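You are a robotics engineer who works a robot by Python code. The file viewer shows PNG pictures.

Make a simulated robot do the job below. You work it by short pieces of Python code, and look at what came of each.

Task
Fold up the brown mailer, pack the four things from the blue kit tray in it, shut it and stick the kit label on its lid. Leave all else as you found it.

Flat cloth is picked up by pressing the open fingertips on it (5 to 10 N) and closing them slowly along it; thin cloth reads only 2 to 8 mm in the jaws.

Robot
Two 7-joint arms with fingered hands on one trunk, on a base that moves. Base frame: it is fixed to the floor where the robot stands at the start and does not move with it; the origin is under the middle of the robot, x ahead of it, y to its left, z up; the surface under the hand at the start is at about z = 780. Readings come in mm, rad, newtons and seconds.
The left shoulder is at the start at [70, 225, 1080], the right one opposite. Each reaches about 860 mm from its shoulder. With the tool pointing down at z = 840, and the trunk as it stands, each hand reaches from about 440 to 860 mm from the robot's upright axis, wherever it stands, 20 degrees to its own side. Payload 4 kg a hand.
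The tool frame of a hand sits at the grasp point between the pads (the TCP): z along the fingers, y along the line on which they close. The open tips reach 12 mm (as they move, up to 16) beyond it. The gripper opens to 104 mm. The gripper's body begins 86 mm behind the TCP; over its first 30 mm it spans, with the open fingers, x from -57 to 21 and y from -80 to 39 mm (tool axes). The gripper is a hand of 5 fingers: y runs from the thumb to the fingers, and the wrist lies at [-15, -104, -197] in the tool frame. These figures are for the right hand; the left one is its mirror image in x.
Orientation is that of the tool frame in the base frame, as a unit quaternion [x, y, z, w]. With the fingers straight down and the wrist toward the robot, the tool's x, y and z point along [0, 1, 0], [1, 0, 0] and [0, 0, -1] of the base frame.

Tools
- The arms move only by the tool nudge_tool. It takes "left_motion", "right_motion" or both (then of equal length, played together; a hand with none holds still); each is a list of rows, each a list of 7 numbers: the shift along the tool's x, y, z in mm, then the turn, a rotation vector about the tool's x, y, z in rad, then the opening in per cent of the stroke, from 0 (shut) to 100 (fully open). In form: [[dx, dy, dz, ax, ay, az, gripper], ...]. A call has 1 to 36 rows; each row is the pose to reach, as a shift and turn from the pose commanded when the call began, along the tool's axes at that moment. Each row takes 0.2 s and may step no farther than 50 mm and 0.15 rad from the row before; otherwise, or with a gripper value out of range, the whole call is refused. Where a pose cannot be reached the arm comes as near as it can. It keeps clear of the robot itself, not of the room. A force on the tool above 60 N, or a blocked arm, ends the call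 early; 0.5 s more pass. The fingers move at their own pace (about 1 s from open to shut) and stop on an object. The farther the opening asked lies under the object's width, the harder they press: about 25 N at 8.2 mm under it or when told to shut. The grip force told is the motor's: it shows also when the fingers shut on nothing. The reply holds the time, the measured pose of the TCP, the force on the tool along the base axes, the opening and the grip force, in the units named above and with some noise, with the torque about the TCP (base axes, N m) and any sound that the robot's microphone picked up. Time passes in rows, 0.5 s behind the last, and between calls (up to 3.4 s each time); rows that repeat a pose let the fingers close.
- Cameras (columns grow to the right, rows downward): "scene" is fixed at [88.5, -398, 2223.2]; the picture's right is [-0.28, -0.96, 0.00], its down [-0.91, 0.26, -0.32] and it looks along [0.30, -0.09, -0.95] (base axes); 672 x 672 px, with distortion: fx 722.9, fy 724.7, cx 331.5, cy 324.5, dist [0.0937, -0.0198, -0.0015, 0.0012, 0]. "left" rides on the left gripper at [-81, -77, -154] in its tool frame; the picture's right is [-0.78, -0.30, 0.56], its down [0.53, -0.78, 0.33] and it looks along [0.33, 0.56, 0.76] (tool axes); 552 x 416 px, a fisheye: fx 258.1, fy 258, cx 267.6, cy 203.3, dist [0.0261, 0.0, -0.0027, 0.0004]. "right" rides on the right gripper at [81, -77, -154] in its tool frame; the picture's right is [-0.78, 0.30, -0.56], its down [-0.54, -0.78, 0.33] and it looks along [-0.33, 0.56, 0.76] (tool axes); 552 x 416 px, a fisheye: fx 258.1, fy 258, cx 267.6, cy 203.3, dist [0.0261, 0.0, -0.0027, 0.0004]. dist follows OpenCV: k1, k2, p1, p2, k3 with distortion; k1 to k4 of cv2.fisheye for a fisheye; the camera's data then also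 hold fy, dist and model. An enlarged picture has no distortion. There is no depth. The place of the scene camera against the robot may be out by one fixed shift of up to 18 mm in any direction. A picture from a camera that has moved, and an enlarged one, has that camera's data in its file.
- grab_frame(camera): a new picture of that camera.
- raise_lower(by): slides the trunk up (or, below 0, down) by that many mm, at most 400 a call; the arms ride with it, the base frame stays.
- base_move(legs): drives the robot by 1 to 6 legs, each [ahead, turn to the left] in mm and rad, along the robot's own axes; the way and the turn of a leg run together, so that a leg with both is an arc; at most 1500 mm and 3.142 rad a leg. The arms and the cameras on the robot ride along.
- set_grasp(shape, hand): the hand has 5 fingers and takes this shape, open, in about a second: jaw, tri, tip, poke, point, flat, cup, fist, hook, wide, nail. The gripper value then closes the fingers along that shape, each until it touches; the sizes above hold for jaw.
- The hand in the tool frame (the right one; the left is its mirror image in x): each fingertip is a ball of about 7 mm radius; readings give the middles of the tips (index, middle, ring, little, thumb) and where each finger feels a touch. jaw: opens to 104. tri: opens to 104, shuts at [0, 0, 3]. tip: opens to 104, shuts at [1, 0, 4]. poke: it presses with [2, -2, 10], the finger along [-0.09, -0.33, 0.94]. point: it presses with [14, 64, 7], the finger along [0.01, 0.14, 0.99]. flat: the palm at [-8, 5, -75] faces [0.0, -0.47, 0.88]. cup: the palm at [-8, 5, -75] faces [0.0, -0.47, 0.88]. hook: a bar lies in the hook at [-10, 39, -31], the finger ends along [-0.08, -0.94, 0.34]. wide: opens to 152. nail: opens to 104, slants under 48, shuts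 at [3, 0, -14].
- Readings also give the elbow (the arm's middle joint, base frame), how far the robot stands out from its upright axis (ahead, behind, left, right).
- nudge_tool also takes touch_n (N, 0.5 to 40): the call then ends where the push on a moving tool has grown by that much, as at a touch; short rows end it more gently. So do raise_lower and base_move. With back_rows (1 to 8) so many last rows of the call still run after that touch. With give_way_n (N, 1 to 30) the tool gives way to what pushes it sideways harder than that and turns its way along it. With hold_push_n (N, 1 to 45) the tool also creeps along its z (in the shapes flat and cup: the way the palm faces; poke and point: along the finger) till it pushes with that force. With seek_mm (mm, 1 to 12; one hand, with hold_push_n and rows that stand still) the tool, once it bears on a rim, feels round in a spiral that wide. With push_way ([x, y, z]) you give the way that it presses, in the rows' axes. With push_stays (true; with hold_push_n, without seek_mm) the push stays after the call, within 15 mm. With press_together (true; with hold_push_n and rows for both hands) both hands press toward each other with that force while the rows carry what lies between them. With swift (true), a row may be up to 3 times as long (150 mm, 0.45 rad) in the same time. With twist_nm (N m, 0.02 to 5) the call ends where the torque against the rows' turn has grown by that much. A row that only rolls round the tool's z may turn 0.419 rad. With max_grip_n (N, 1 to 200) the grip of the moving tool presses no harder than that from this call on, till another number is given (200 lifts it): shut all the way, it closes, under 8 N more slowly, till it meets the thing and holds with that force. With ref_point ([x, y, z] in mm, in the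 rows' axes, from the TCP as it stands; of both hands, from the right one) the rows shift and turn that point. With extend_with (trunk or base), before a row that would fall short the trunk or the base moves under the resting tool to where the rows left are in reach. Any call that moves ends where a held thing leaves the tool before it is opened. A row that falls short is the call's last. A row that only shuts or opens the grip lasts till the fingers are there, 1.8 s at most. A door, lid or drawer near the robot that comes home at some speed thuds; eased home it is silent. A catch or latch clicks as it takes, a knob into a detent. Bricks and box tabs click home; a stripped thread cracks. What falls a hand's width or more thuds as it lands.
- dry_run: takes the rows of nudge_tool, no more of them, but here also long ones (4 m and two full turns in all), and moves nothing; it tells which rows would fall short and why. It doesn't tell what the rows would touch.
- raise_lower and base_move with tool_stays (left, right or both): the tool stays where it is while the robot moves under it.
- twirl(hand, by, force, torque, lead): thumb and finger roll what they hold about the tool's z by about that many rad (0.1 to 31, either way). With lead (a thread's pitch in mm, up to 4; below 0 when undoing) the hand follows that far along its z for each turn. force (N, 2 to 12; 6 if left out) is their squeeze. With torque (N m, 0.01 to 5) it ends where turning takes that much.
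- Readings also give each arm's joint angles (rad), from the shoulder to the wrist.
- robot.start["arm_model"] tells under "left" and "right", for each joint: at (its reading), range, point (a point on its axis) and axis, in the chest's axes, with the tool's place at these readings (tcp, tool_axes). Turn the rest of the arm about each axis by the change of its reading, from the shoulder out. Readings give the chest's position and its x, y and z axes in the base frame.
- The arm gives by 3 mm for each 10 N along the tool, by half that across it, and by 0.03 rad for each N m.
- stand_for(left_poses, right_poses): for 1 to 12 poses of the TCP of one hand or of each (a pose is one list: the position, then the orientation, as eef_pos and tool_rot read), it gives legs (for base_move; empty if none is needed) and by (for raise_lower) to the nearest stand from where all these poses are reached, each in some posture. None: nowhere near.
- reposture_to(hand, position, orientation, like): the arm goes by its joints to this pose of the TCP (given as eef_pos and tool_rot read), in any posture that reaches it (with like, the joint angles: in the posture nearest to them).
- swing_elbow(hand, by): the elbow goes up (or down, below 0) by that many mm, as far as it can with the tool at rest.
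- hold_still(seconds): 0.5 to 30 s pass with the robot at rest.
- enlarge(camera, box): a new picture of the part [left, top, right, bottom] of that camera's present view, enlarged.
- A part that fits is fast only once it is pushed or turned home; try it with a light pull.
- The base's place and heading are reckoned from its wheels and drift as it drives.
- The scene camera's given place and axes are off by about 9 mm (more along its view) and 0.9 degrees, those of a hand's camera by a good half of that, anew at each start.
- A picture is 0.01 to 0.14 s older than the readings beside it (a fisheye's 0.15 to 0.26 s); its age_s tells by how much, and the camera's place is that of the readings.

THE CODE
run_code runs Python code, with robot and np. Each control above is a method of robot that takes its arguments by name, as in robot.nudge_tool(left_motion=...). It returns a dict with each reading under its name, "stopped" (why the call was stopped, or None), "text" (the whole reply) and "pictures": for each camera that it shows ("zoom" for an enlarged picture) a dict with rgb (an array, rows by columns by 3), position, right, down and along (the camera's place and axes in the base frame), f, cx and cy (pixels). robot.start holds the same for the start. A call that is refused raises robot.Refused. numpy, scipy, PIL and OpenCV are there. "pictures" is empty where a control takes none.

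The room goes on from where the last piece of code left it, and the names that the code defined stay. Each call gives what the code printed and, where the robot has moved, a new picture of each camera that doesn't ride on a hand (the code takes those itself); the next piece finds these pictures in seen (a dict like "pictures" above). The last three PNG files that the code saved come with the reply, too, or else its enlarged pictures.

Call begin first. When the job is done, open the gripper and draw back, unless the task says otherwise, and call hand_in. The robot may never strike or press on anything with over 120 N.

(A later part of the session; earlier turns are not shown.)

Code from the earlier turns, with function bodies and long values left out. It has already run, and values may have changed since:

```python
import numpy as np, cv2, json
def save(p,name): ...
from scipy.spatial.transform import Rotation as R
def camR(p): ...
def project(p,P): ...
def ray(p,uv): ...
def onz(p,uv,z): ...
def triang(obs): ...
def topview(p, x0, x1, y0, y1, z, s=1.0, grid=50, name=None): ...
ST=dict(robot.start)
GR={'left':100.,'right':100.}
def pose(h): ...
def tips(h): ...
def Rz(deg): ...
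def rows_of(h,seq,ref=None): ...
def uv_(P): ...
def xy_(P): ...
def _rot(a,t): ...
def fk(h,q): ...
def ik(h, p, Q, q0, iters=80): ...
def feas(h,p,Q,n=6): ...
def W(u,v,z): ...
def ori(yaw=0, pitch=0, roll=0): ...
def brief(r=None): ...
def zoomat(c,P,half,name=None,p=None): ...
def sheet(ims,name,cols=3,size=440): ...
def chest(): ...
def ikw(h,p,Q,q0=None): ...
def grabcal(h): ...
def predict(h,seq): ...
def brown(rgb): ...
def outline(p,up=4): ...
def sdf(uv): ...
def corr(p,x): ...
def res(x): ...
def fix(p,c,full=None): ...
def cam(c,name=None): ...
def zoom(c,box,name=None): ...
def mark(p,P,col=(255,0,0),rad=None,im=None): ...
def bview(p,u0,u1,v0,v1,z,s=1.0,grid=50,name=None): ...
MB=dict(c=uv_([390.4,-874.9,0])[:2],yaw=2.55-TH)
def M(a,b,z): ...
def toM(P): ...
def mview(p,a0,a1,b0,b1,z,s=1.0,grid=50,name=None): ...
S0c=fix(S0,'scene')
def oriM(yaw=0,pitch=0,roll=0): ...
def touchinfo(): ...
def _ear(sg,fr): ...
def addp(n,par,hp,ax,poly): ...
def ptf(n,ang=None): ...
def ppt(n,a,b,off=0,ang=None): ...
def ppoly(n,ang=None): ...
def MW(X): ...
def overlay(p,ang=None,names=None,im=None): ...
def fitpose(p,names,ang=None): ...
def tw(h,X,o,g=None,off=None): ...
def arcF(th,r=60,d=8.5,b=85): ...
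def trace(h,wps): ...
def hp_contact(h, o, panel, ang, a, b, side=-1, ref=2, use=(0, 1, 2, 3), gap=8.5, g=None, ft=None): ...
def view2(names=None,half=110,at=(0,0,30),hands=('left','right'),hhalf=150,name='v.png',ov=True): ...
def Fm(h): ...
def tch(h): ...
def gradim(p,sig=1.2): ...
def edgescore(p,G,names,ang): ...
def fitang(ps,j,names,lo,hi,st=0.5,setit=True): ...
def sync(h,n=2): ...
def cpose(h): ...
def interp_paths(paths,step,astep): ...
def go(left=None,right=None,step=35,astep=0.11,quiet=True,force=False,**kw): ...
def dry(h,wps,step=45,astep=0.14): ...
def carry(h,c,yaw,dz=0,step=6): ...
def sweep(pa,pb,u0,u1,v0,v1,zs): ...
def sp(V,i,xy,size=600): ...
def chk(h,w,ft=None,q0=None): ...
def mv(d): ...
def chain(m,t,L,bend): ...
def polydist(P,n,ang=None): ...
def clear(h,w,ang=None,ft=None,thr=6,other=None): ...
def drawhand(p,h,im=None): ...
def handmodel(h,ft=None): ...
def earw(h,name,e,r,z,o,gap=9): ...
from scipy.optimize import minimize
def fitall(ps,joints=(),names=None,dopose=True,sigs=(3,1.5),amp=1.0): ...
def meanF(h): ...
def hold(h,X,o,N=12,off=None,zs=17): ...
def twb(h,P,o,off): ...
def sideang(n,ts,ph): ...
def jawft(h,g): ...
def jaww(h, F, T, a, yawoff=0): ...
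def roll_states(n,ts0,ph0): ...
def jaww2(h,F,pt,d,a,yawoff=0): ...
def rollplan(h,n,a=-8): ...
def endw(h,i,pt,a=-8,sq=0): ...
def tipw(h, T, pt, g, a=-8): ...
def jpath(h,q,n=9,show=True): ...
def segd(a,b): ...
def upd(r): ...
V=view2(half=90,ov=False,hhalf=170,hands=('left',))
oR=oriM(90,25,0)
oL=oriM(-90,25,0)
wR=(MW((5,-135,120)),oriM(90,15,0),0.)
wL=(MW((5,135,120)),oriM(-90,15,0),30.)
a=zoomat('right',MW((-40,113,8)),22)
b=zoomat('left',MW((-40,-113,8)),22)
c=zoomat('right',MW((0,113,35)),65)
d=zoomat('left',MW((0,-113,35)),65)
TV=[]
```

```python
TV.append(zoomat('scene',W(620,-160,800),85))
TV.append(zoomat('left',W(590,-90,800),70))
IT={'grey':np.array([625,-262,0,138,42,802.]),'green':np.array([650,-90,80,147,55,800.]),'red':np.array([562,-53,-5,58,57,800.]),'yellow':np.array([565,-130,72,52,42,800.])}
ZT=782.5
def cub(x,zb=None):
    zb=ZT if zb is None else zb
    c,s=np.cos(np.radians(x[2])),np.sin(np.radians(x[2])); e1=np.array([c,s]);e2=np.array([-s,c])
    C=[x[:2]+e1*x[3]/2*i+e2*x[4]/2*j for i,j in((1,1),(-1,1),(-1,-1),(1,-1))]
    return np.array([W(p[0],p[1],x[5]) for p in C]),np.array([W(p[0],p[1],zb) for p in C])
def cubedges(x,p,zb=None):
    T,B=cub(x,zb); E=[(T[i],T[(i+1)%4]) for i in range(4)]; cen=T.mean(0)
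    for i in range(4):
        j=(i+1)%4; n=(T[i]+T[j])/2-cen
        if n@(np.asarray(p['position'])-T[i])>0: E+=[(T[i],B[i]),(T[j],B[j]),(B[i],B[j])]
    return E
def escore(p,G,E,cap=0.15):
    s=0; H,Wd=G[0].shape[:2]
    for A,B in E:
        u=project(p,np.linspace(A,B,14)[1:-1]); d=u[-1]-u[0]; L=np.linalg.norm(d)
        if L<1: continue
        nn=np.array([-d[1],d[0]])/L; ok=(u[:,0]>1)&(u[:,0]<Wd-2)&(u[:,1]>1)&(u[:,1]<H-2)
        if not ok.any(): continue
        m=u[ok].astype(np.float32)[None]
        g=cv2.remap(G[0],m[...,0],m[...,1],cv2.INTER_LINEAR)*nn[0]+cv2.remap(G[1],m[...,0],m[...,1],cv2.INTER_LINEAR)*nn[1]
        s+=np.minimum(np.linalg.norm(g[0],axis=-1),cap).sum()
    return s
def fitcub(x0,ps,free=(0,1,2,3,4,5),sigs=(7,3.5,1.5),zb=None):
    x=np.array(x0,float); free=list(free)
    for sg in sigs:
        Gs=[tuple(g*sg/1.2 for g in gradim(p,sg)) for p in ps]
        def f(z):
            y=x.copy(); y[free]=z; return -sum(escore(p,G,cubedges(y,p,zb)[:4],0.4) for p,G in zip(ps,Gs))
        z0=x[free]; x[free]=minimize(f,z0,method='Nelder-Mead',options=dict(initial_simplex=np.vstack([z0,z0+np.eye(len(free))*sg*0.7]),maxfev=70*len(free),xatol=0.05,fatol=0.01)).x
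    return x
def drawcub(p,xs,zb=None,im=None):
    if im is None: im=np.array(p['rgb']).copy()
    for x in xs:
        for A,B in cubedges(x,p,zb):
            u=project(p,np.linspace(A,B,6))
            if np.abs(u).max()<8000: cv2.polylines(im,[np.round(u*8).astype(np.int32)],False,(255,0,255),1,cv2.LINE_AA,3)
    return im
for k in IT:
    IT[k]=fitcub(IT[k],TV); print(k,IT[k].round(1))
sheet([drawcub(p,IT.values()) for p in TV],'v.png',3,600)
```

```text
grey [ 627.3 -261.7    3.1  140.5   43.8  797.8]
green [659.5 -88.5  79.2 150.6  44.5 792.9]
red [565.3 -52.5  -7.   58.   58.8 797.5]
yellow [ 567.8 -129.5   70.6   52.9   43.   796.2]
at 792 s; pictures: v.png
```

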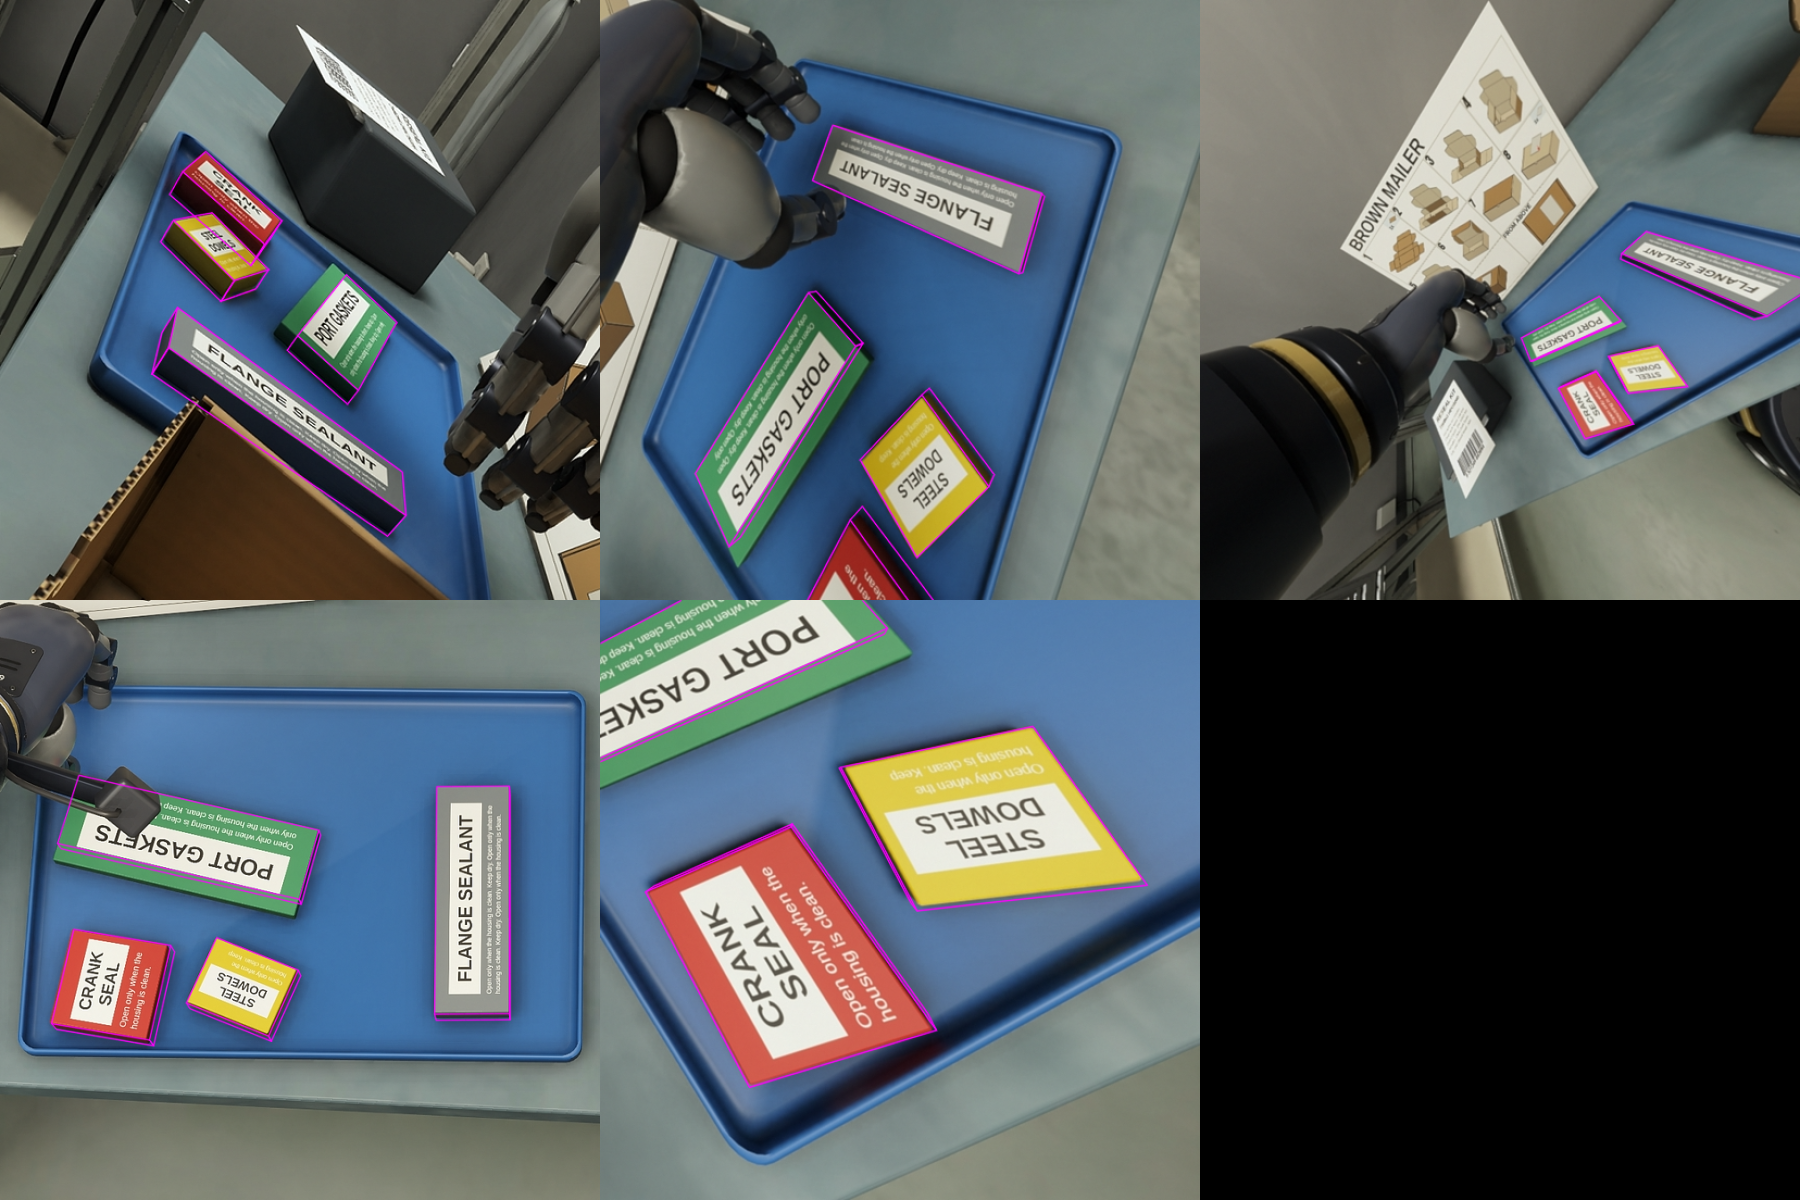

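```python
IT['green']=fitcub([654.5,-88,79.2,150,54,794],TV,sigs=(2.5,1.5)); print(IT['green'].round(1))
LB=fitcub([640,112,8,115,78,875],[TV[0],TV[2],zoomat('left',W(630,110,870),90),S0c],sigs=(9,5,2.5,1.5)); print(LB.round(1))
sheet([drawcub(p,[IT['green'],LB],zb=None) for p in (TV[0],TV[1],TV[2])],'v.png',3,600)
go(left=[(W(690,-40,900),ori(-10,0,0),66.)]); print(ST['left_fingertips'],ST['left_opening'])
for a in (20,25,30,35):
    print(a,clear('left',(MW((a,0,13)),oriM(0,0,0),66.),thr=10))
for a in (-25,-30,-35):
    print(a,clear('left',(MW((a,35,13)),oriM(-90,0,0),70.),thr=10))
```

```text
[654.3 -87.3  79.2 151.1  55.3 793. ]
[623.4 125.7  22.4 115.5  77.5 855.7]
[[-5.9, 40.6, 3.8], [10.3, 41.8, 4.5], [27.3, 41.4, -0.4], [42.1, 40.9, -12.2], [-0.2, -41.7, 2.9]] 67.3
20 {'B:m2': -2, 'B:m1': -2, 'base:m2': -1, 'B:m0': -1, 'base:t2': 0, 'base:i2': 0, 'B:r2': 0, 'B:r1': 0, 'table:m2': 1, 'B:r0': 2, 'table:t2': 2, 'table:i2': 2, 'B:i2': 3, 'B:i1': 3, 'base:r2': 4, 'B:i0': 5, 'table:r2': 6}
25 {'B:m2': -7, 'B:m1': -7, 'B:m0': -6, 'B:r2': -5, 'B:r1': -5, 'B:r0': -3, 'B:i2': -2, 'B:i1': -2, 'base:m2': -1, 'base:t2': 0, 'base:i2': 0, 'B:i0': 0, 'table:m2': 1, 'table:t2': 2, 'table:i2': 2, 'base:r2': 4, 'B:l2': 6, 'table:r2': 6, 'B:l1': 7, 'lid:m0': 7, 'lid:r0': 8}
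30 {'B:r1': -10, 'B:m0': -9, 'B:m1': -9, 'B:r2': -9, 'B:m2': -8, 'B:r0': -8, 'B:i2': -7, 'B:i1': -7, 'B:i0': -5, 'base:m2': -1, 'base:t2': 0, 'base:i2': 0, 'B:l2': 1, 'table:m2': 1, 'B:l1': 2, 'table:t2': 2, 'table:i2': 2, 'lid:m0': 3, 'base:r2': 4, 'lid:r0': 4, 'table:r2': 6, 'lid:i0': 8, 'B:l0': 9, 'lid:r1': 9}
35 {'B:i1': -10, 'B:i0': -10, 'B:i2': -9, 'B:m0': -9, 'B:r0': -9, 'B:r2': -9, 'B:m2': -8, 'B:r1': -7, 'B:m1': -4, 'B:l2': -4, 'B:l1': -3, 'base:m2': -1, 'lid:m0': -1, 'base:t2': 0, 'base:i2': 0, 'lid:r0': 0, 'table:m2': 1, 'table:t2': 2, 'table:i2': 2, 'base:r2': 4, 'B:l0': 4, 'lid:i0': 4, 'table:r2': 6, 'lid:r1': 9, 'lid:l1': 9, 'lid:l0': 9}
-25 {'base:m2': -1, 'base:t2': 0, 'base:i2': 0, 'table:m2': 1, 'table:t2': 2, 'table:i2': 2, 'base:r2': 4, 'table:r2': 6}
-30 {'base:m2': -1, 'base:t2': 0, 'base:i2': 0, 'table:m2': 1, 'table:t2': 2, 'table:i2': 2, 'base:r2': 4, 'table:r2': 6}
-35 {'base:m2': -1, 'base:t2': 0, 'base:i2': 0, 'table:m2': 1, 'table:t2': 2, 'table:i2': 2, 'base:r2': 4, 'table:r2': 6}
at 793 s; pictures: scene, v.png
```

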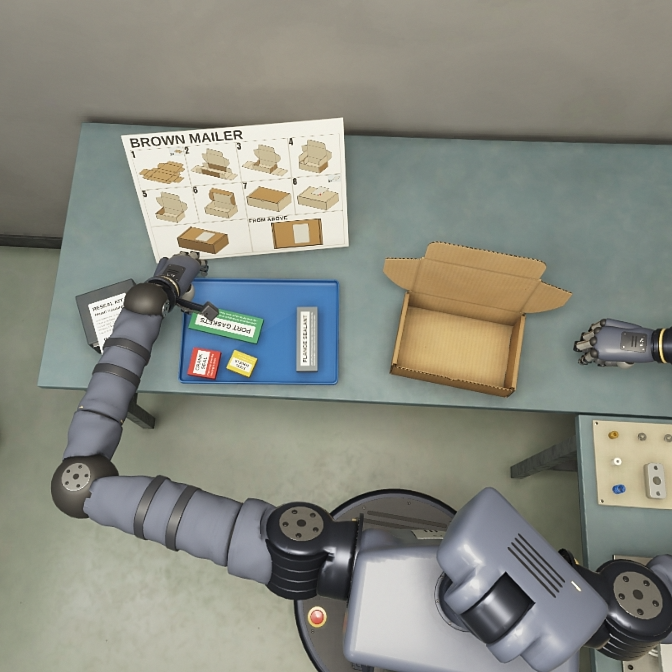

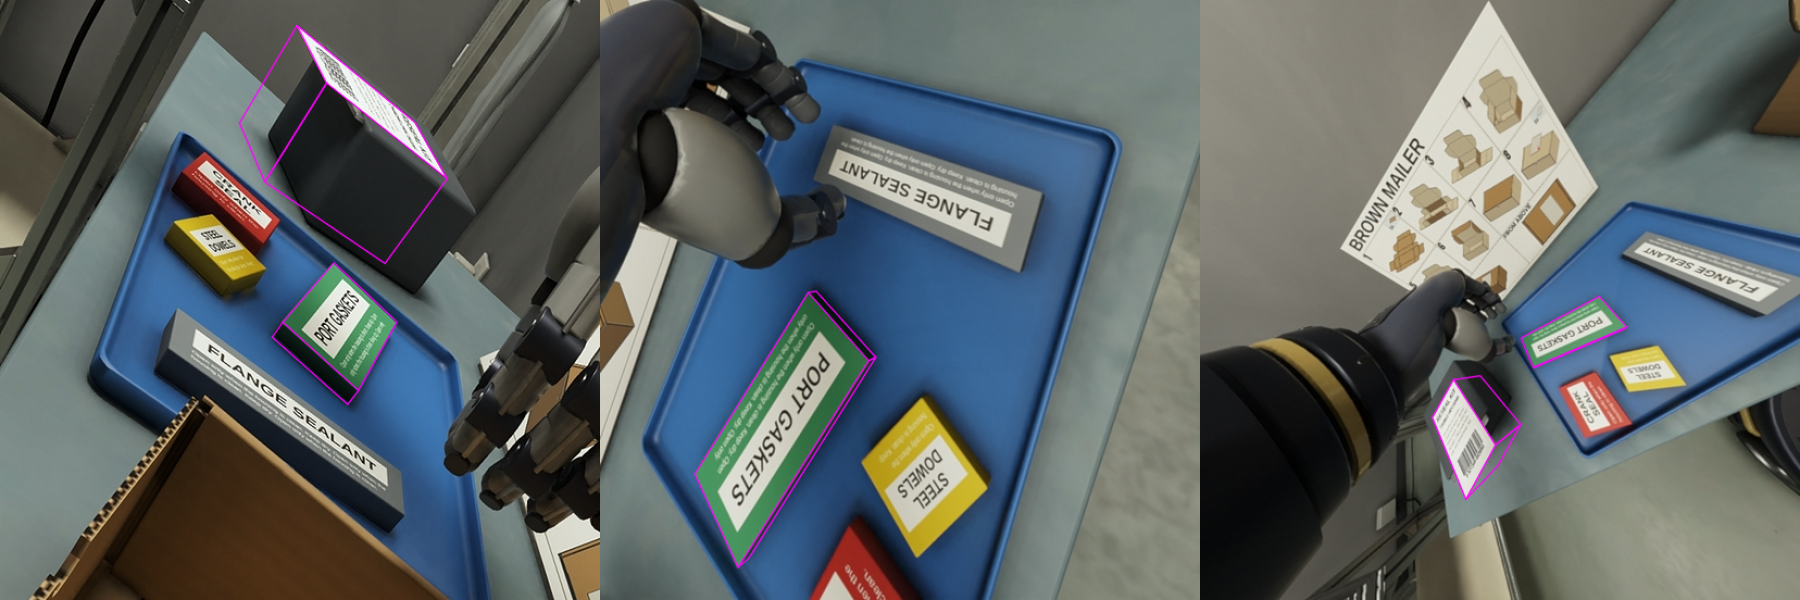

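```python
def itw(k,z,g,across='W',flip=0,dx=2,dy=0):
    x=IT[k]; yaw=x[2]-90 if across=='W' else x[2]
    yaw+=flip; o=ori(yaw,0,0)
    return (W(x[0],x[1],z)-o.apply([dx,dy,0]),o,float(g))
w=itw('green',830,72); print(chk('left',w))
go(left=[itw('green',880,72),w],step=20)
r=go(left=[itw('green',806,72)],step=8,touch_n=3)
p=zoomat('left',W(*IT['green'][:2],793),90)
im=mark(p,tips('left'),rad=7,im=drawcub(p,[IT['green']]))
r=go(left=[itw('green',790,72)],step=1.5,touch_n=2)
print(uv_(tips('left')).round(1),meanF('left'),tch('left'))
p2=zoomat('left',W(*IT['green'][:2],793),90)
sheet([im,p2],'v.png',2,672)
```

```text
q [ 0.73  1.5  -1.13  1.75  1.23 -0.56  0.34] e 0.0 elb [ 280.   32. 1146.] wrist [ 554.  -55. 1027.] camM [-125.  398.  204.] tips [[-5, 470, 46], [-4, 486, 45], [-4, 503, 50], [-4, 518, 62], [-87, 478, 47]]
[ 0.73  1.5  -1.13  1.75  1.23 -0.56  0.34]
STOPPED: stopped in row 9 (left hand): the force on the tool changed by as much as was asked; the commanded pose now li
[[ 696.4 -104.   793. ]
 [ 699.9  -87.8  792.4]
 [ 701.9  -72.   795.8]
 [ 705.   -56.7  808.9]
 [ 609.3  -81.9  794. ]] [-0.1  0.2  0.4]
at 799 s; pictures: scene, v.png
```

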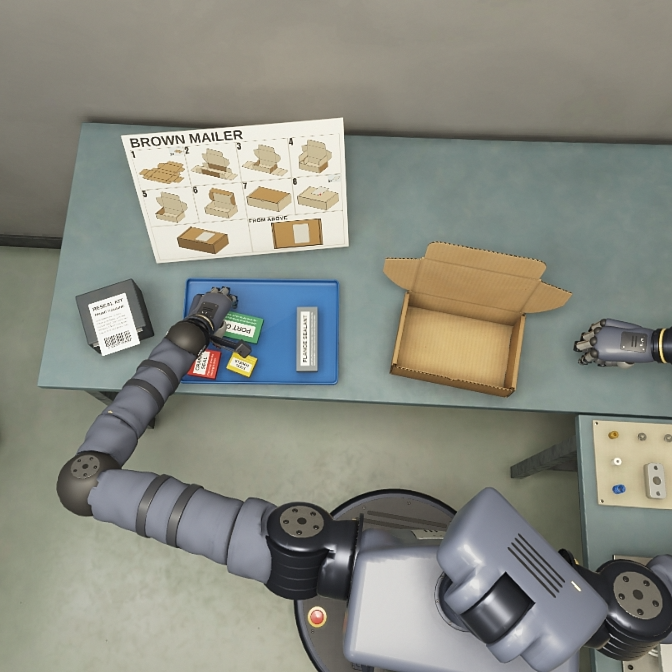

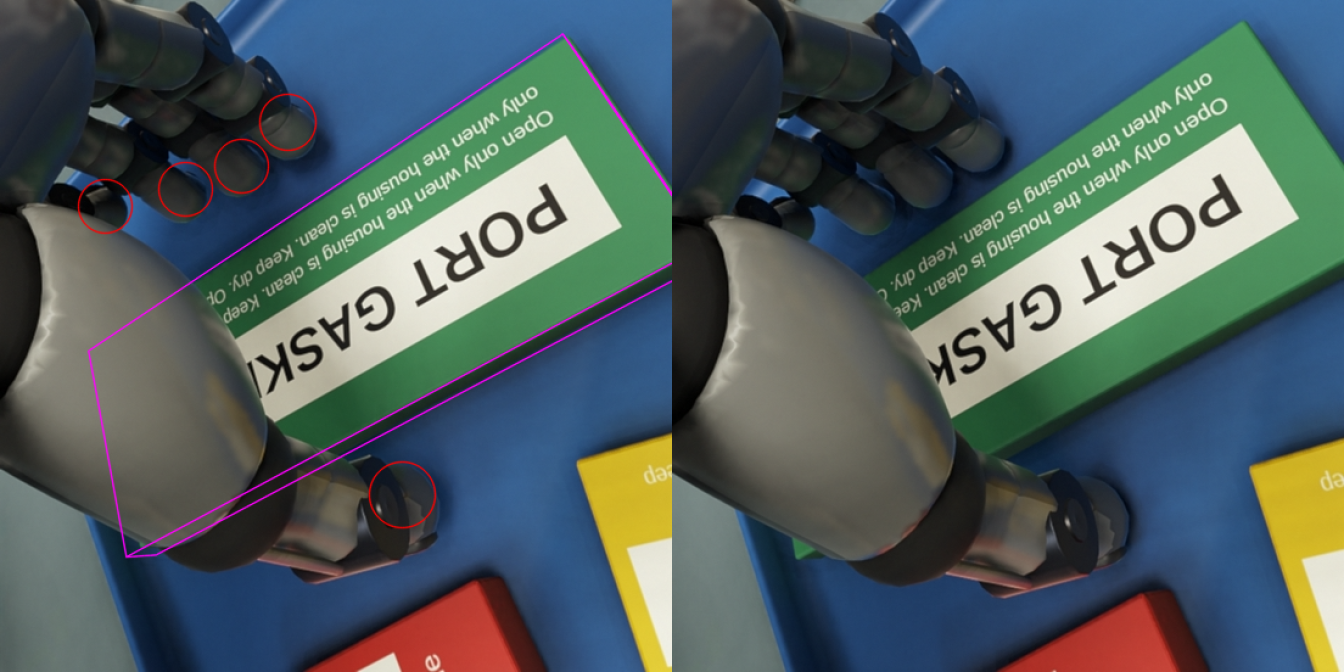

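```python
p0,q0=cpose('left'); q1=ori(IT['green'][2]-90,1.2,0)
go(left=[(p0-[0,0,1.2],q1,72.)],step=1); print(uv_(tips('left')).round(1)[:,2],meanF('left'),tch('left'))
p0,q0=cpose('left')
go(left=[(p0,q0,0.)],max_grip_n=10); go(left=[(p0,q0,0.)]*2)
print(ST['left_opening'],ST['left_gripper_force'],uv_(tips('left')).round(1),meanF('left'),tch('left'))
p2=zoomat('left',W(*IT['green'][:2],793),90)
go(left=[(p0+[0,0,12],q0,0.)],step=3)
print(ST['left_opening'],ST['left_gripper_force'],meanF('left'),tch('left'))
p3=zoomat('left',W(*IT['green'][:2],805),90)
sheet([p2,p3],'v.png',2,672)
```

```text
[793.7 793.1 797.  810.4 792.2] [-0.3  0.5  2.5]  [-, -, -, -, [-2.4, -50.8, 10.8]]
48.4 10.0 [[ 679.4 -100.6  792.5]
 [ 682.4  -84.3  792.4]
 [ 684.   -67.3  796.6]
 [ 703.2  -55.4  809.5]
 [ 615.8  -83.1  791.7]] [-0.8 -0.2  3.1]  [[-5.7, 22.9, 4.0], [10.5, 22.7, 3.7], [27.2, 21.6, 3.5], -, [-1.5, -35.5, 4.6]]
48.1 9.9 [ 0.4 -0.2 -0.4]  [[-6.5, 24.4, 3.9], [10.4, 22.9, 5.2], [27.5, 23.5, 5.8], -, [0.7, -31.4, 2.6]]
at 806 s; pictures: scene, v.png
```

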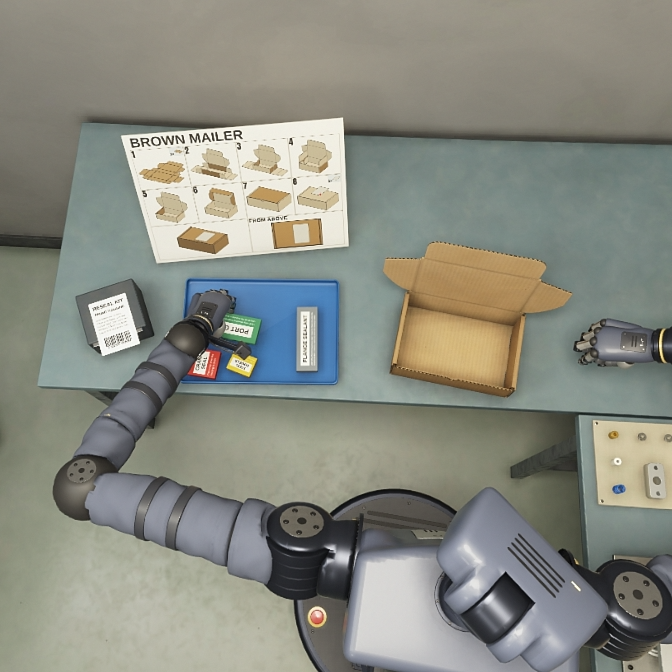

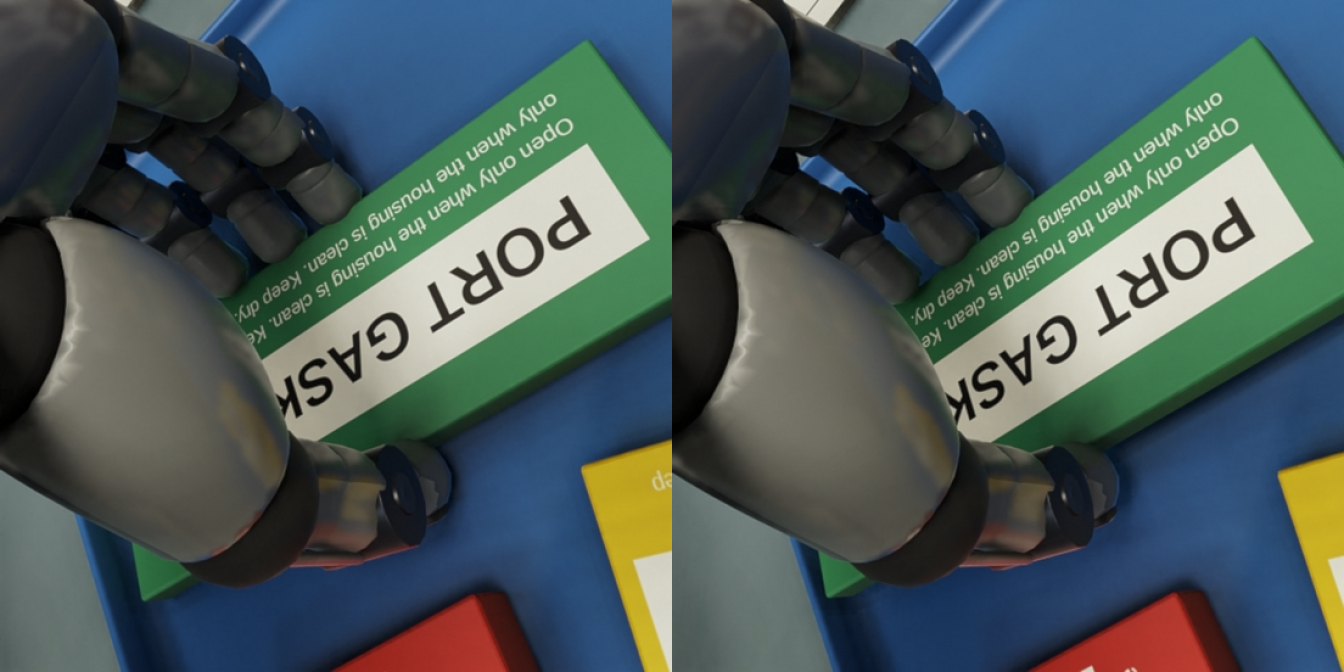

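```python
p0,q0=cpose('left')
go(left=[(p0+[0,0,30],q0,0.)],step=6); print(ST['left_opening'],meanF('left'))
o=oriM(0,1.2,0)
wps=[(p0+[0,0,85],q0,0.),(MW((-15,250,118)),o,0.),(MW((-10,0,118)),o,0.)]
trace('left',wps[-1:])
r=go(left=wps,step=16)
print(ST['left_opening'],meanF('left'),tch('left'))
V=view2(half=90,ov=False,hhalf=150)
```

```text
47.8 [ 0.  -0.4 -0.3]
[ 649. -137.  843.] [ 0.82  1.49 -1.21  1.89  1.01 -0.63  0.59] 0.0 [ 285.   31. 1145.] [ 545. -102. 1038.]
[ 645. -185.  849.] [ 0.84  1.43 -1.19  1.99  0.87 -0.75  0.77] 0.0 [ 300.   26. 1132.] [ 541. -150. 1044.]
[ 640. -232.  855.] [ 0.86  1.34 -1.18  2.07  0.77 -0.89  0.89] 0.0 [ 321.   16. 1115.] [ 536. -198. 1050.]
[ 636. -280.  861.] [ 0.88  1.23 -1.17  2.13  0.7  -1.04  0.99] 0.0 [ 347.    1. 1095.] [ 532. -246. 1057.]
[ 632. -328.  868.] [ 0.9   1.1  -1.18  2.16  0.64 -1.19  1.07] 0.0 [ 377.  -22. 1073.] [ 528. -294. 1063.]
[ 628. -375.  874.] [ 0.94  0.95 -1.19  2.17  0.6  -1.33  1.13] 0.0 [ 409.  -53. 1054.] [ 523. -342. 1069.]
[ 623. -423.  880.] [ 0.97  0.8  -1.21  2.15  0.56 -1.46  1.18] 0.0 [ 438.  -92. 1038.] [ 519. -390. 1075.]
[ 619. -470.  886.] [ 1.    0.64 -1.23  2.11  0.53 -1.56  1.23] 0.0 [ 464. -136. 1027.] [ 515. -437. 1081.]
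[ 615. -518.  892.] [ 1.03  0.49 -1.26  2.04  0.51 -1.64  1.27] 0.0 [ 484. -183. 1022.] [ 511. -485. 1087.]
[ 611. -566.  898.] [ 1.06  0.34 -1.28  1.95  0.49 -1.7   1.3 ] 0.0 [ 498. -231. 1021.] [ 506. -533. 1093.]
47.8 [-0.1  0.1 -0.2]  [[-5.9, 23.4, 6.2], [11.0, 22.9, 6.0], [30.4, 23.0, 8.2], -, [0.4, -33.0, 3.6]]
at 816 s; pictures: scene, v.png
```

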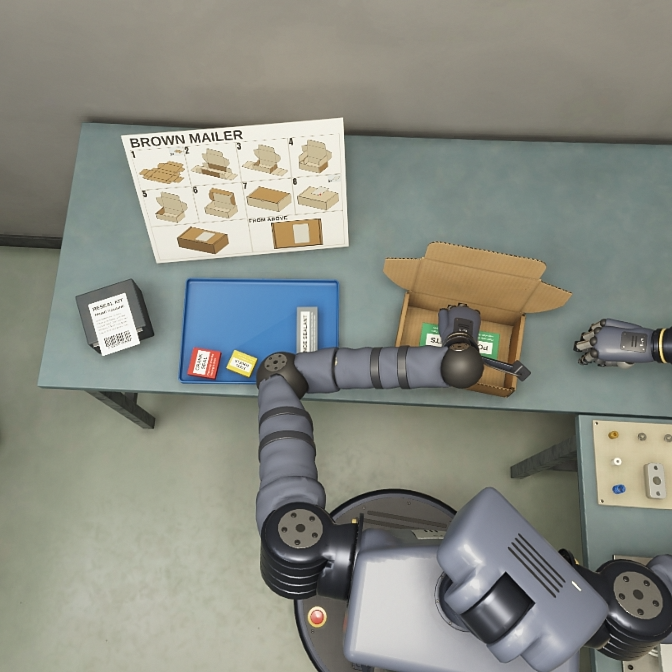

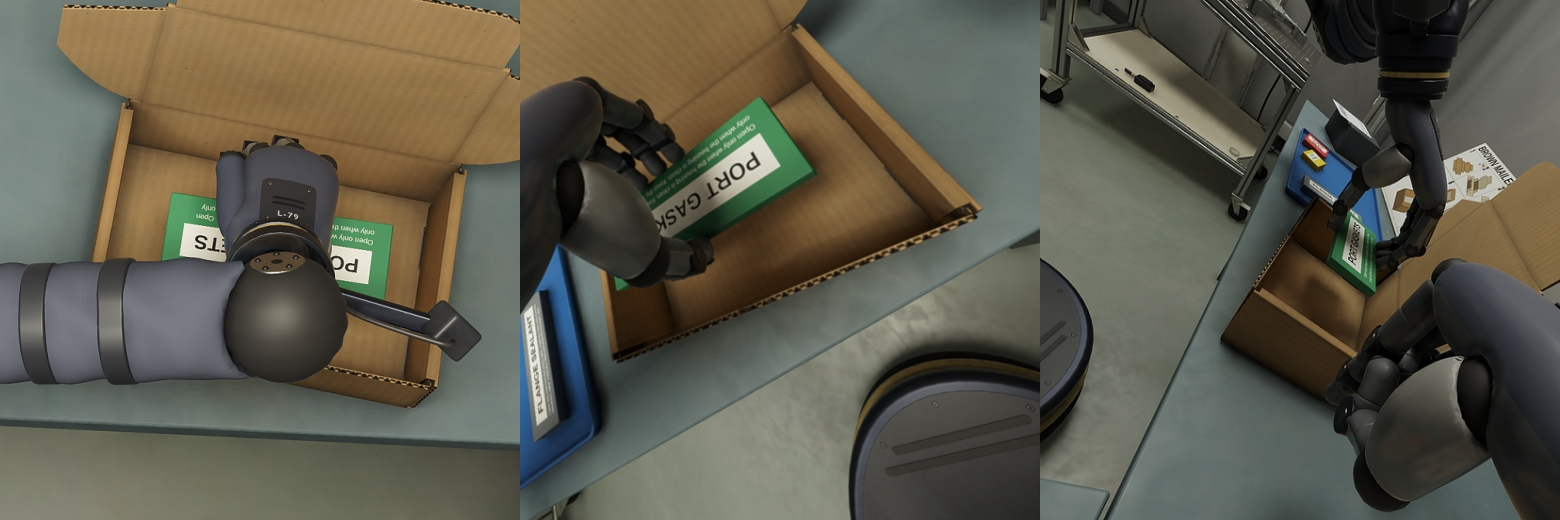

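```python
o=oriM(0,1.2,0)
print(clear('left',(MW((19,0,13)),o,58.),ft=jawft('left',58),thr=6))
r=go(left=[(MW((17,0,90)),o,0.),(MW((19,0,26)),o,0.)],step=10,touch_n=2.5)
if not r['stopped']:
    r=go(left=[(MW((19,0,8)),o,0.)],step=1.5,touch_n=1.5)
print(toM(pose('left')[0]),toM(tips('left')).round(1),meanF('left'))
V=view2(half=90,ov=False,hhalf=150)
```

```text
{'base:t2': 0, 'base:m2': 0, 'base:i2': 1, 'B:m0': 2, 'B:m1': 2, 'table:t2': 2, 'table:m2': 2, 'B:m2': 3, 'table:i2': 3, 'base:r2': 4, 'B:r2': 4, 'B:r1': 4, 'B:r0': 5}
STOPPED: stopped in row 4 (left hand): the held thing left the tool; the commanded pose is now the measured one
[20.44  0.4  21.7 ] [[34.5 -5.6 19.1]
 [35.8 12.3 18.7]
 [40.5 28.4 22.5]
 [63.2 43.2 35.4]
 [ 3.9 -0.6 20.5]] [-0.3  0.4  1.7]
at 822 s; pictures: scene, v.png
```

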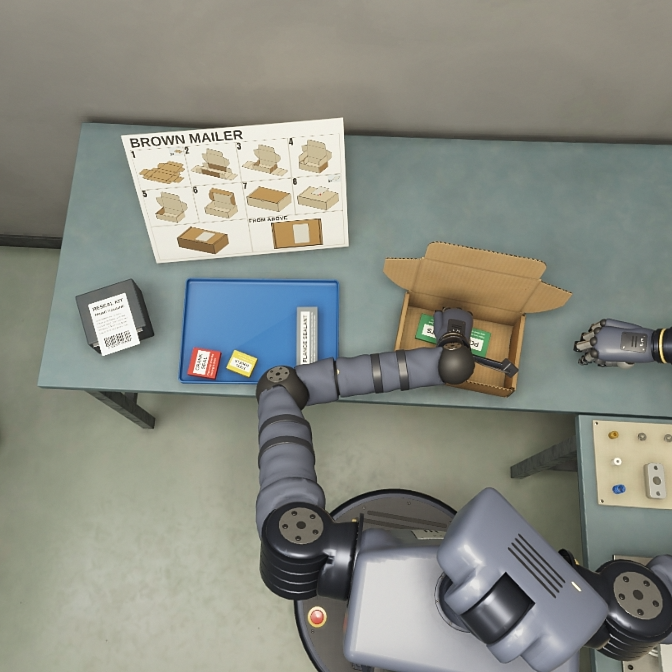

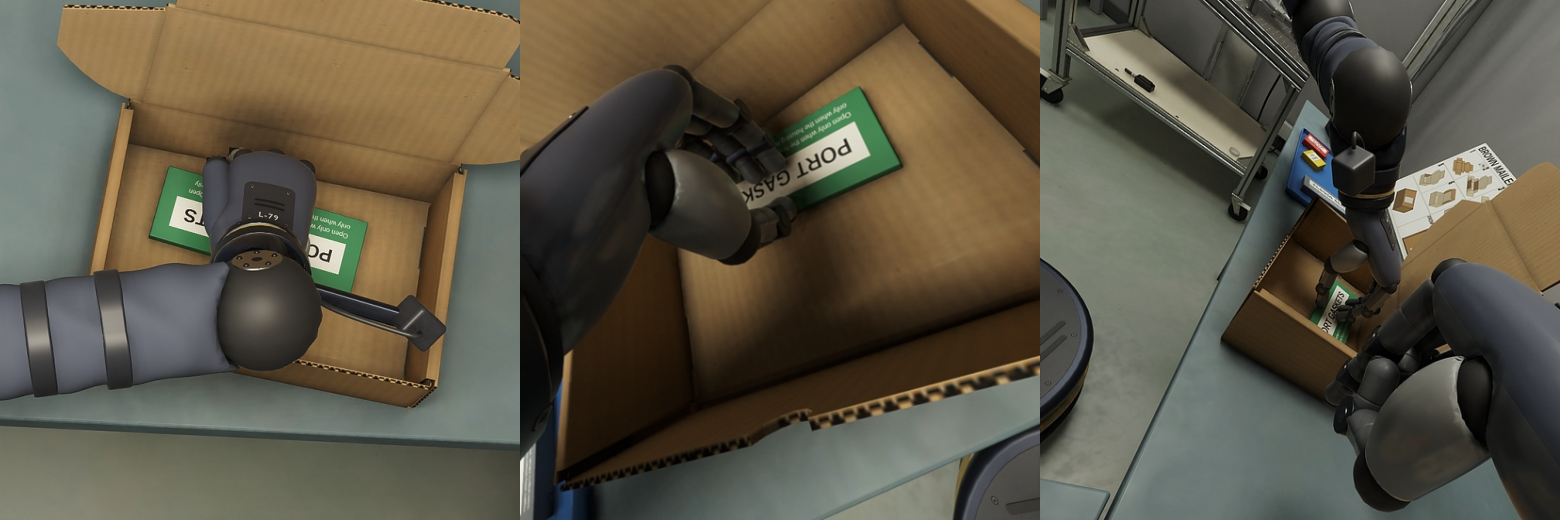

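```python
def m2b(a,b,yaw):
    P=uv_(MW((a,b,0))); return [P[0],P[1],yaw+MB['yaw']]
def b2m(x):
    return np.r_[toM(W(x[0],x[1],x[5])),x[2]-MB['yaw']].round(1)
x=IT['green'].copy(); x[:3]=m2b(16,8,85); x[5]=792
x=fitcub(x,V[:2],free=(0,1,2,5),sigs=(9,5,2.5,1.5)); IT['green']=x; print(b2m(x))
p0,q0=cpose('left'); print(ST['left_opening'],GR['left'],tch('left'))
for da in (15,20,25): print(da,clear('left',(p0+mv([da,0,0]),q0,0.),thr=5))
sheet([drawcub(p,[x]) for p in V[:2]],'v.png',2,600)
```

```text
[16.6 17.5 17.3 95.2]
11.2 0.0 
15 {'B:l2': -5, 'B:r0': -4, 'B:r1': -4, 'B:l1': -2, 'B:r2': 1, 'B:m0': 3, 'B:m1': 3, 'lid:r0': 4}
20 {'B:l2': -9, 'B:r0': -9, 'B:r1': -9, 'B:l1': -7, 'B:r2': -4, 'B:m0': -2, 'B:m1': -2, 'lid:r0': -1, 'B:l0': 1, 'lid:l0': 2, 'lid:m0': 2, 'lid:l1': 2, 'B:i1': 5, 'B:i0': 5}
25 {'B:r0': -10, 'B:r2': -9, 'B:l1': -9, 'B:r1': -9, 'B:m0': -7, 'B:m1': -7, 'B:l2': -7, 'lid:r0': -6, 'B:l0': -4, 'lid:m0': -3, 'lid:l1': -3, 'lid:l0': -3, 'B:i1': 0, 'B:i0': 0, 'lid:i0': 2, 'lid:palm': 3, 'B:m2': 4}
at 823 s; pictures: scene, v.png
```

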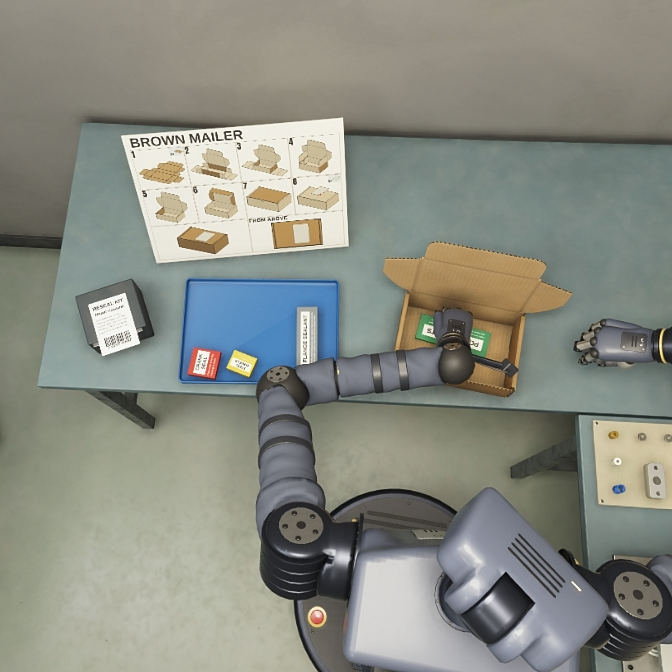

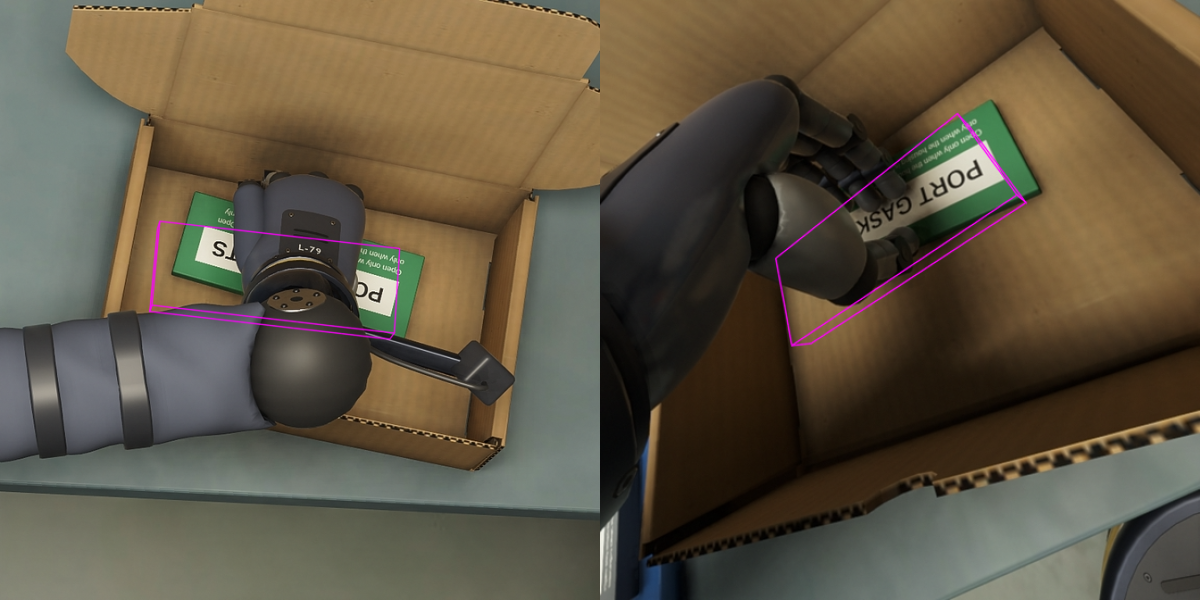

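```python
p0,q0=cpose('left')
go(left=[(p0+mv([-4,0,12]),q0,11.)],step=6)
go(left=[(MW((-25,0,70)),oriM(-10,15,0),0.),(MW((-25,20,120)),oriM(-20,15,0),0.)],step=15,max_grip_n=10)
V=view2(half=90,ov=False,hhalf=150)
def fitgrid(k,a,b,yaw,z,ps,free=(0,1,2,5),sigs=(4,2.5,1.5)):
    x=IT[k].copy(); x[:3]=m2b(a,b,yaw); x[5]=z
    x=fitcub(x,ps,free=free,sigs=sigs); IT[k]=x; print(k,b2m(x)); return x
x=fitgrid('green',29,2,85,792,V[:2],free=(0,1,2))
sheet([drawcub(p,[x]) for p in V[:2]],'v.png',2,600)
```

```text
green [29.4  4.7 11.7 85. ]
at 826 s; pictures: scene, v.png
```

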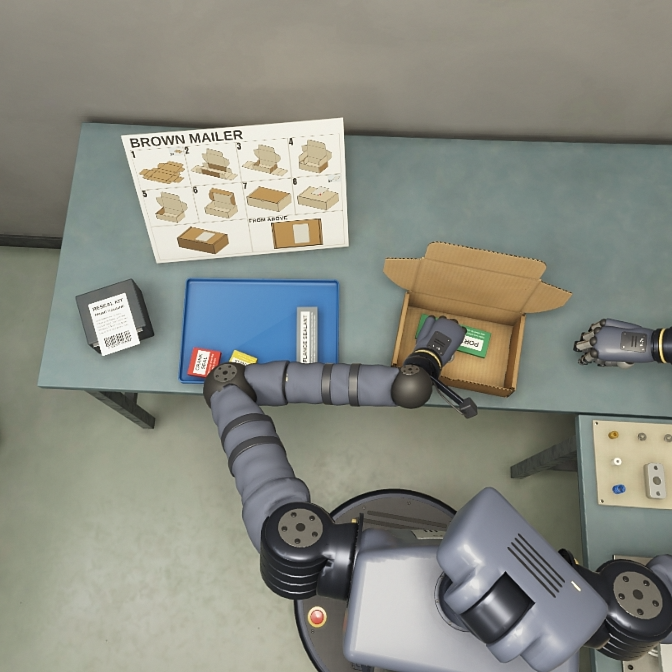

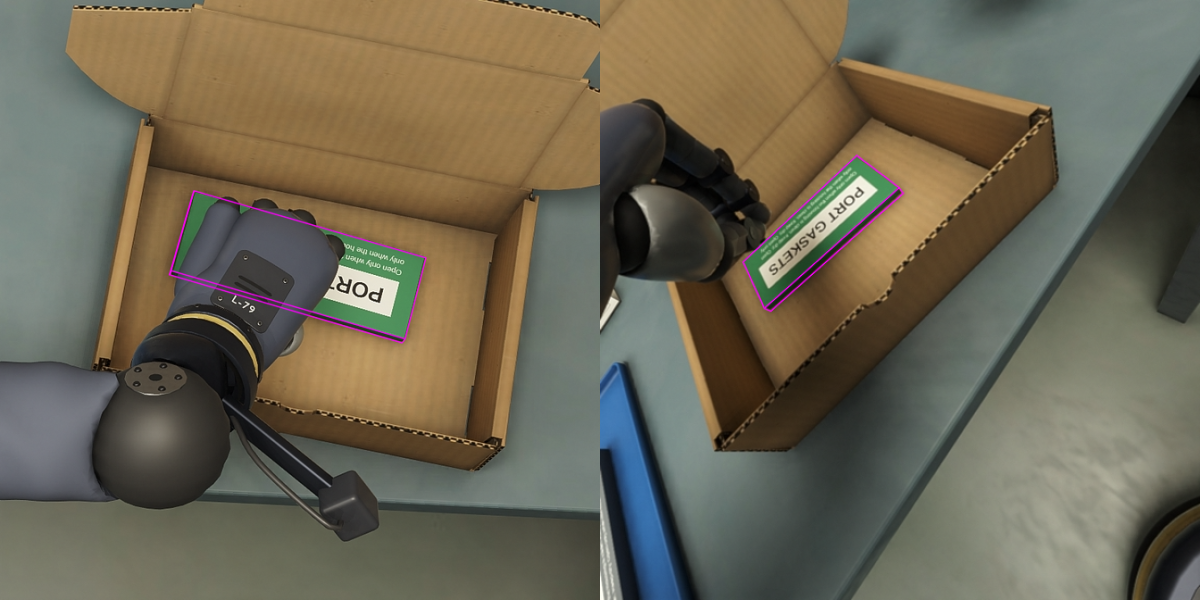

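```python
def pick(k,g,across='W',flip=0,dx=2,dy=0,grip=10,look=True):
    f=lambda z: (lambda w:(w[0],w[1]*R.from_euler('x',-0.8,degrees=True),w[2]))(itw(k,z,g,across,flip,dx,dy))
    go(left=[f(830)],step=20)
    r=go(left=[f(806)],step=8,touch_n=3)
    p=zoomat('left',W(*IT[k][:2],795),90); im=mark(p,tips('left'),rad=7,im=drawcub(p,[IT[k]]))
    if r['stopped']: sheet([im],'v.png',1,672); return False
    r=go(left=[f(792)],step=1.5,touch_n=1.5)
    print('tips z',uv_(tips('left')).round(1)[:,2],meanF('left'),tch('left'))
    p2=zoomat('left',W(*IT[k][:2],795),90)
    sheet([im,p2],'v.png',2,672); return True
w=itw('grey',900,60); trace('left',[(MW((-25,200,125)),oriM(-50,8,0),60.),w])
go(left=[(MW((-25,200,125)),oriM(-50,8,0),60.),w],step=25)
pick('grey',60)
```

```text
[ 607. -499.  902.] [ 1.02  0.79 -1.32  2.21  0.49 -1.09  0.96] 0.001 [ 445.  -94. 1048.] [ 498. -400. 1070.]
[ 614. -455.  903.] [ 1.08  0.97 -1.34  2.18  0.73 -0.87  0.71] 0.001 [ 420.  -52. 1079.] [ 522. -346. 1075.]
[ 621. -410.  904.] [ 1.17  1.1  -1.4   2.11  1.07 -0.71  0.33] 0.0 [ 397.  -25. 1108.] [ 548. -294. 1081.]
[ 629. -366.  905.] [ 1.24  1.19 -1.45  2.    1.49 -0.67 -0.16] 0.0 [ 378.   -9. 1126.] [ 575. -246. 1086.]
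[ 628. -340.  904.] [ 1.25  1.21 -1.44  1.93  1.71 -0.75 -0.47] 0.0 [ 371.   -4. 1131.] [ 591. -220. 1089.]
[ 627. -314.  903.] [ 1.25  1.23 -1.43  1.86  1.87 -0.85 -0.72] 0.0 [ 367.   -2. 1132.] [ 606. -197. 1092.]
[ 626. -288.  901.] [ 1.25  1.23 -1.41  1.78  1.96 -0.98 -0.92] 0.0 [ 366.   -1. 1133.] [ 621. -176. 1095.]
[ 625. -262.  900.] [ 1.26  1.23 -1.4   1.7   2.02 -1.11 -1.09] 0.0 [ 368.   -2. 1134.] [ 635. -157. 1097.]
STOPPED: stopped in row 9 (left hand): the force on the tool changed by as much as was asked; the commanded pose now li
tips z [793.2 793.3 796.4 810.5 793.6] [-0.1  0.3  0.3]
at 835 s; pictures: scene, v.png
```

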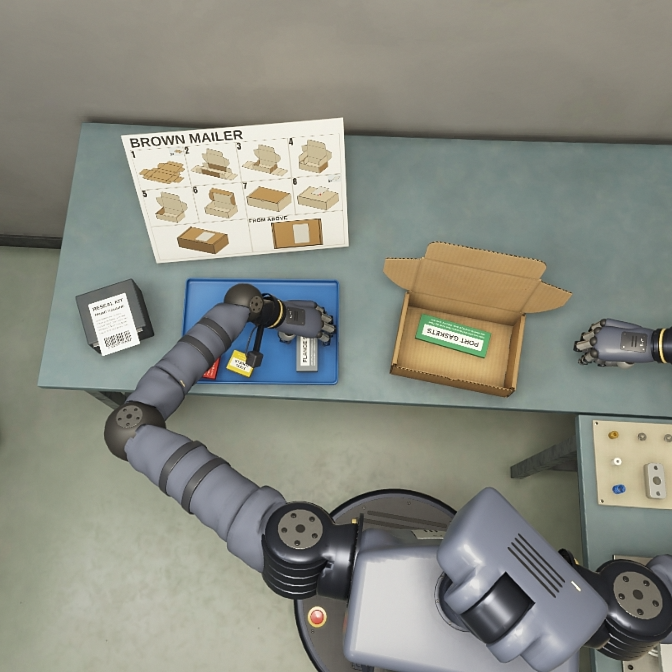

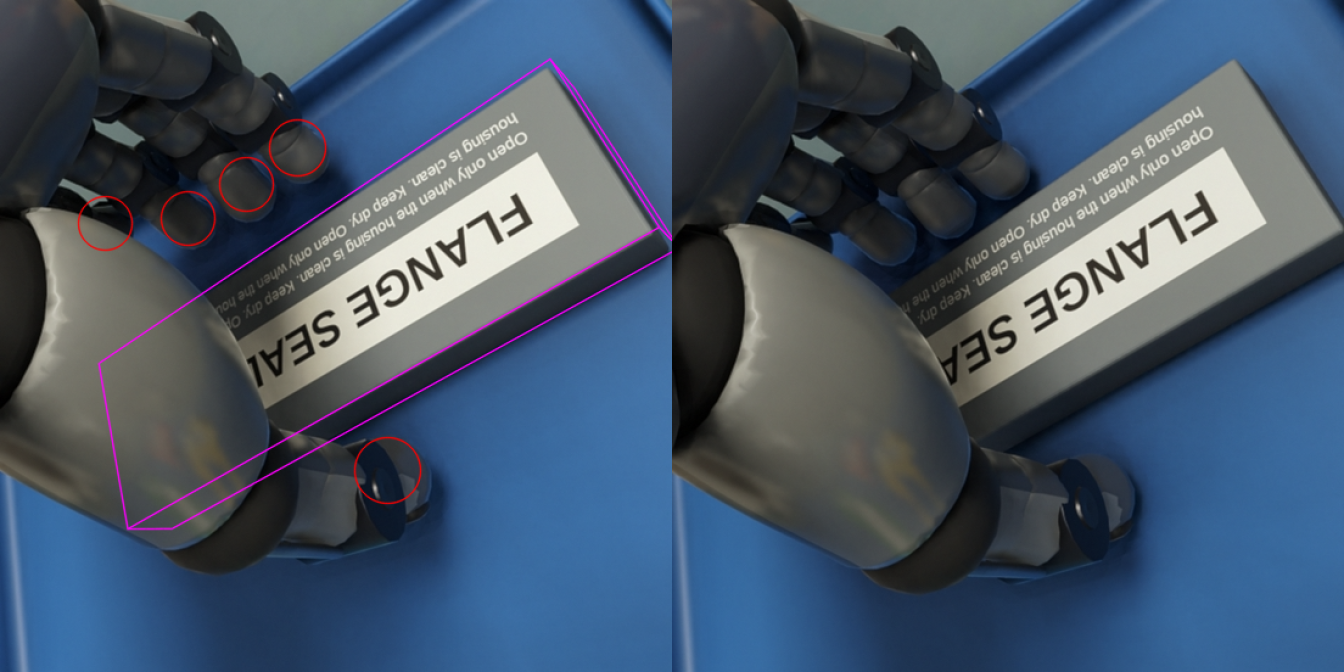

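```python
def grab(k,grip=8,dz=0.8):
    p0,q0=cpose('left'); p0=p0-[0,0,dz]
    go(left=[(p0,q0,GR['left'])],step=1)
    go(left=[(p0,q0,0.)],max_grip_n=grip); go(left=[(p0,q0,0.)]*2)
    print(ST['left_opening'],ST['left_gripper_force'],uv_(tips('left')).round(1)[:,2],tch('left'))
    P=pose('left')[0]; p2=zoomat('left',P,90)
    r=go(left=[(p0+[0,0,20],q0,0.)],step=5)
    print(ST['left_opening'],ST['left_gripper_force'],meanF('left'),tch('left'))
    p3=zoomat('left',pose('left')[0],90)
    sheet([p2,p3],'v.png',2,672)
grab('grey')
```

```text
34.2 7.3 [793.4 792.3 797.2 808.4 793.6]  [[-6.3, 17.3, 4.4], [11.0, 17.2, 5.5], [26.6, 16.4, 0.4], -, [0.5, -27.4, 3.8]]
35.0 8.1 [ 0.2  0.1 -0.6]  [[-5.8, 16.6, 4.4], [11.4, 17.1, 3.9], [27.6, 16.3, 1.4], -, [0.7, -26.8, 2.3]]
at 841 s; pictures: scene, v.png
```

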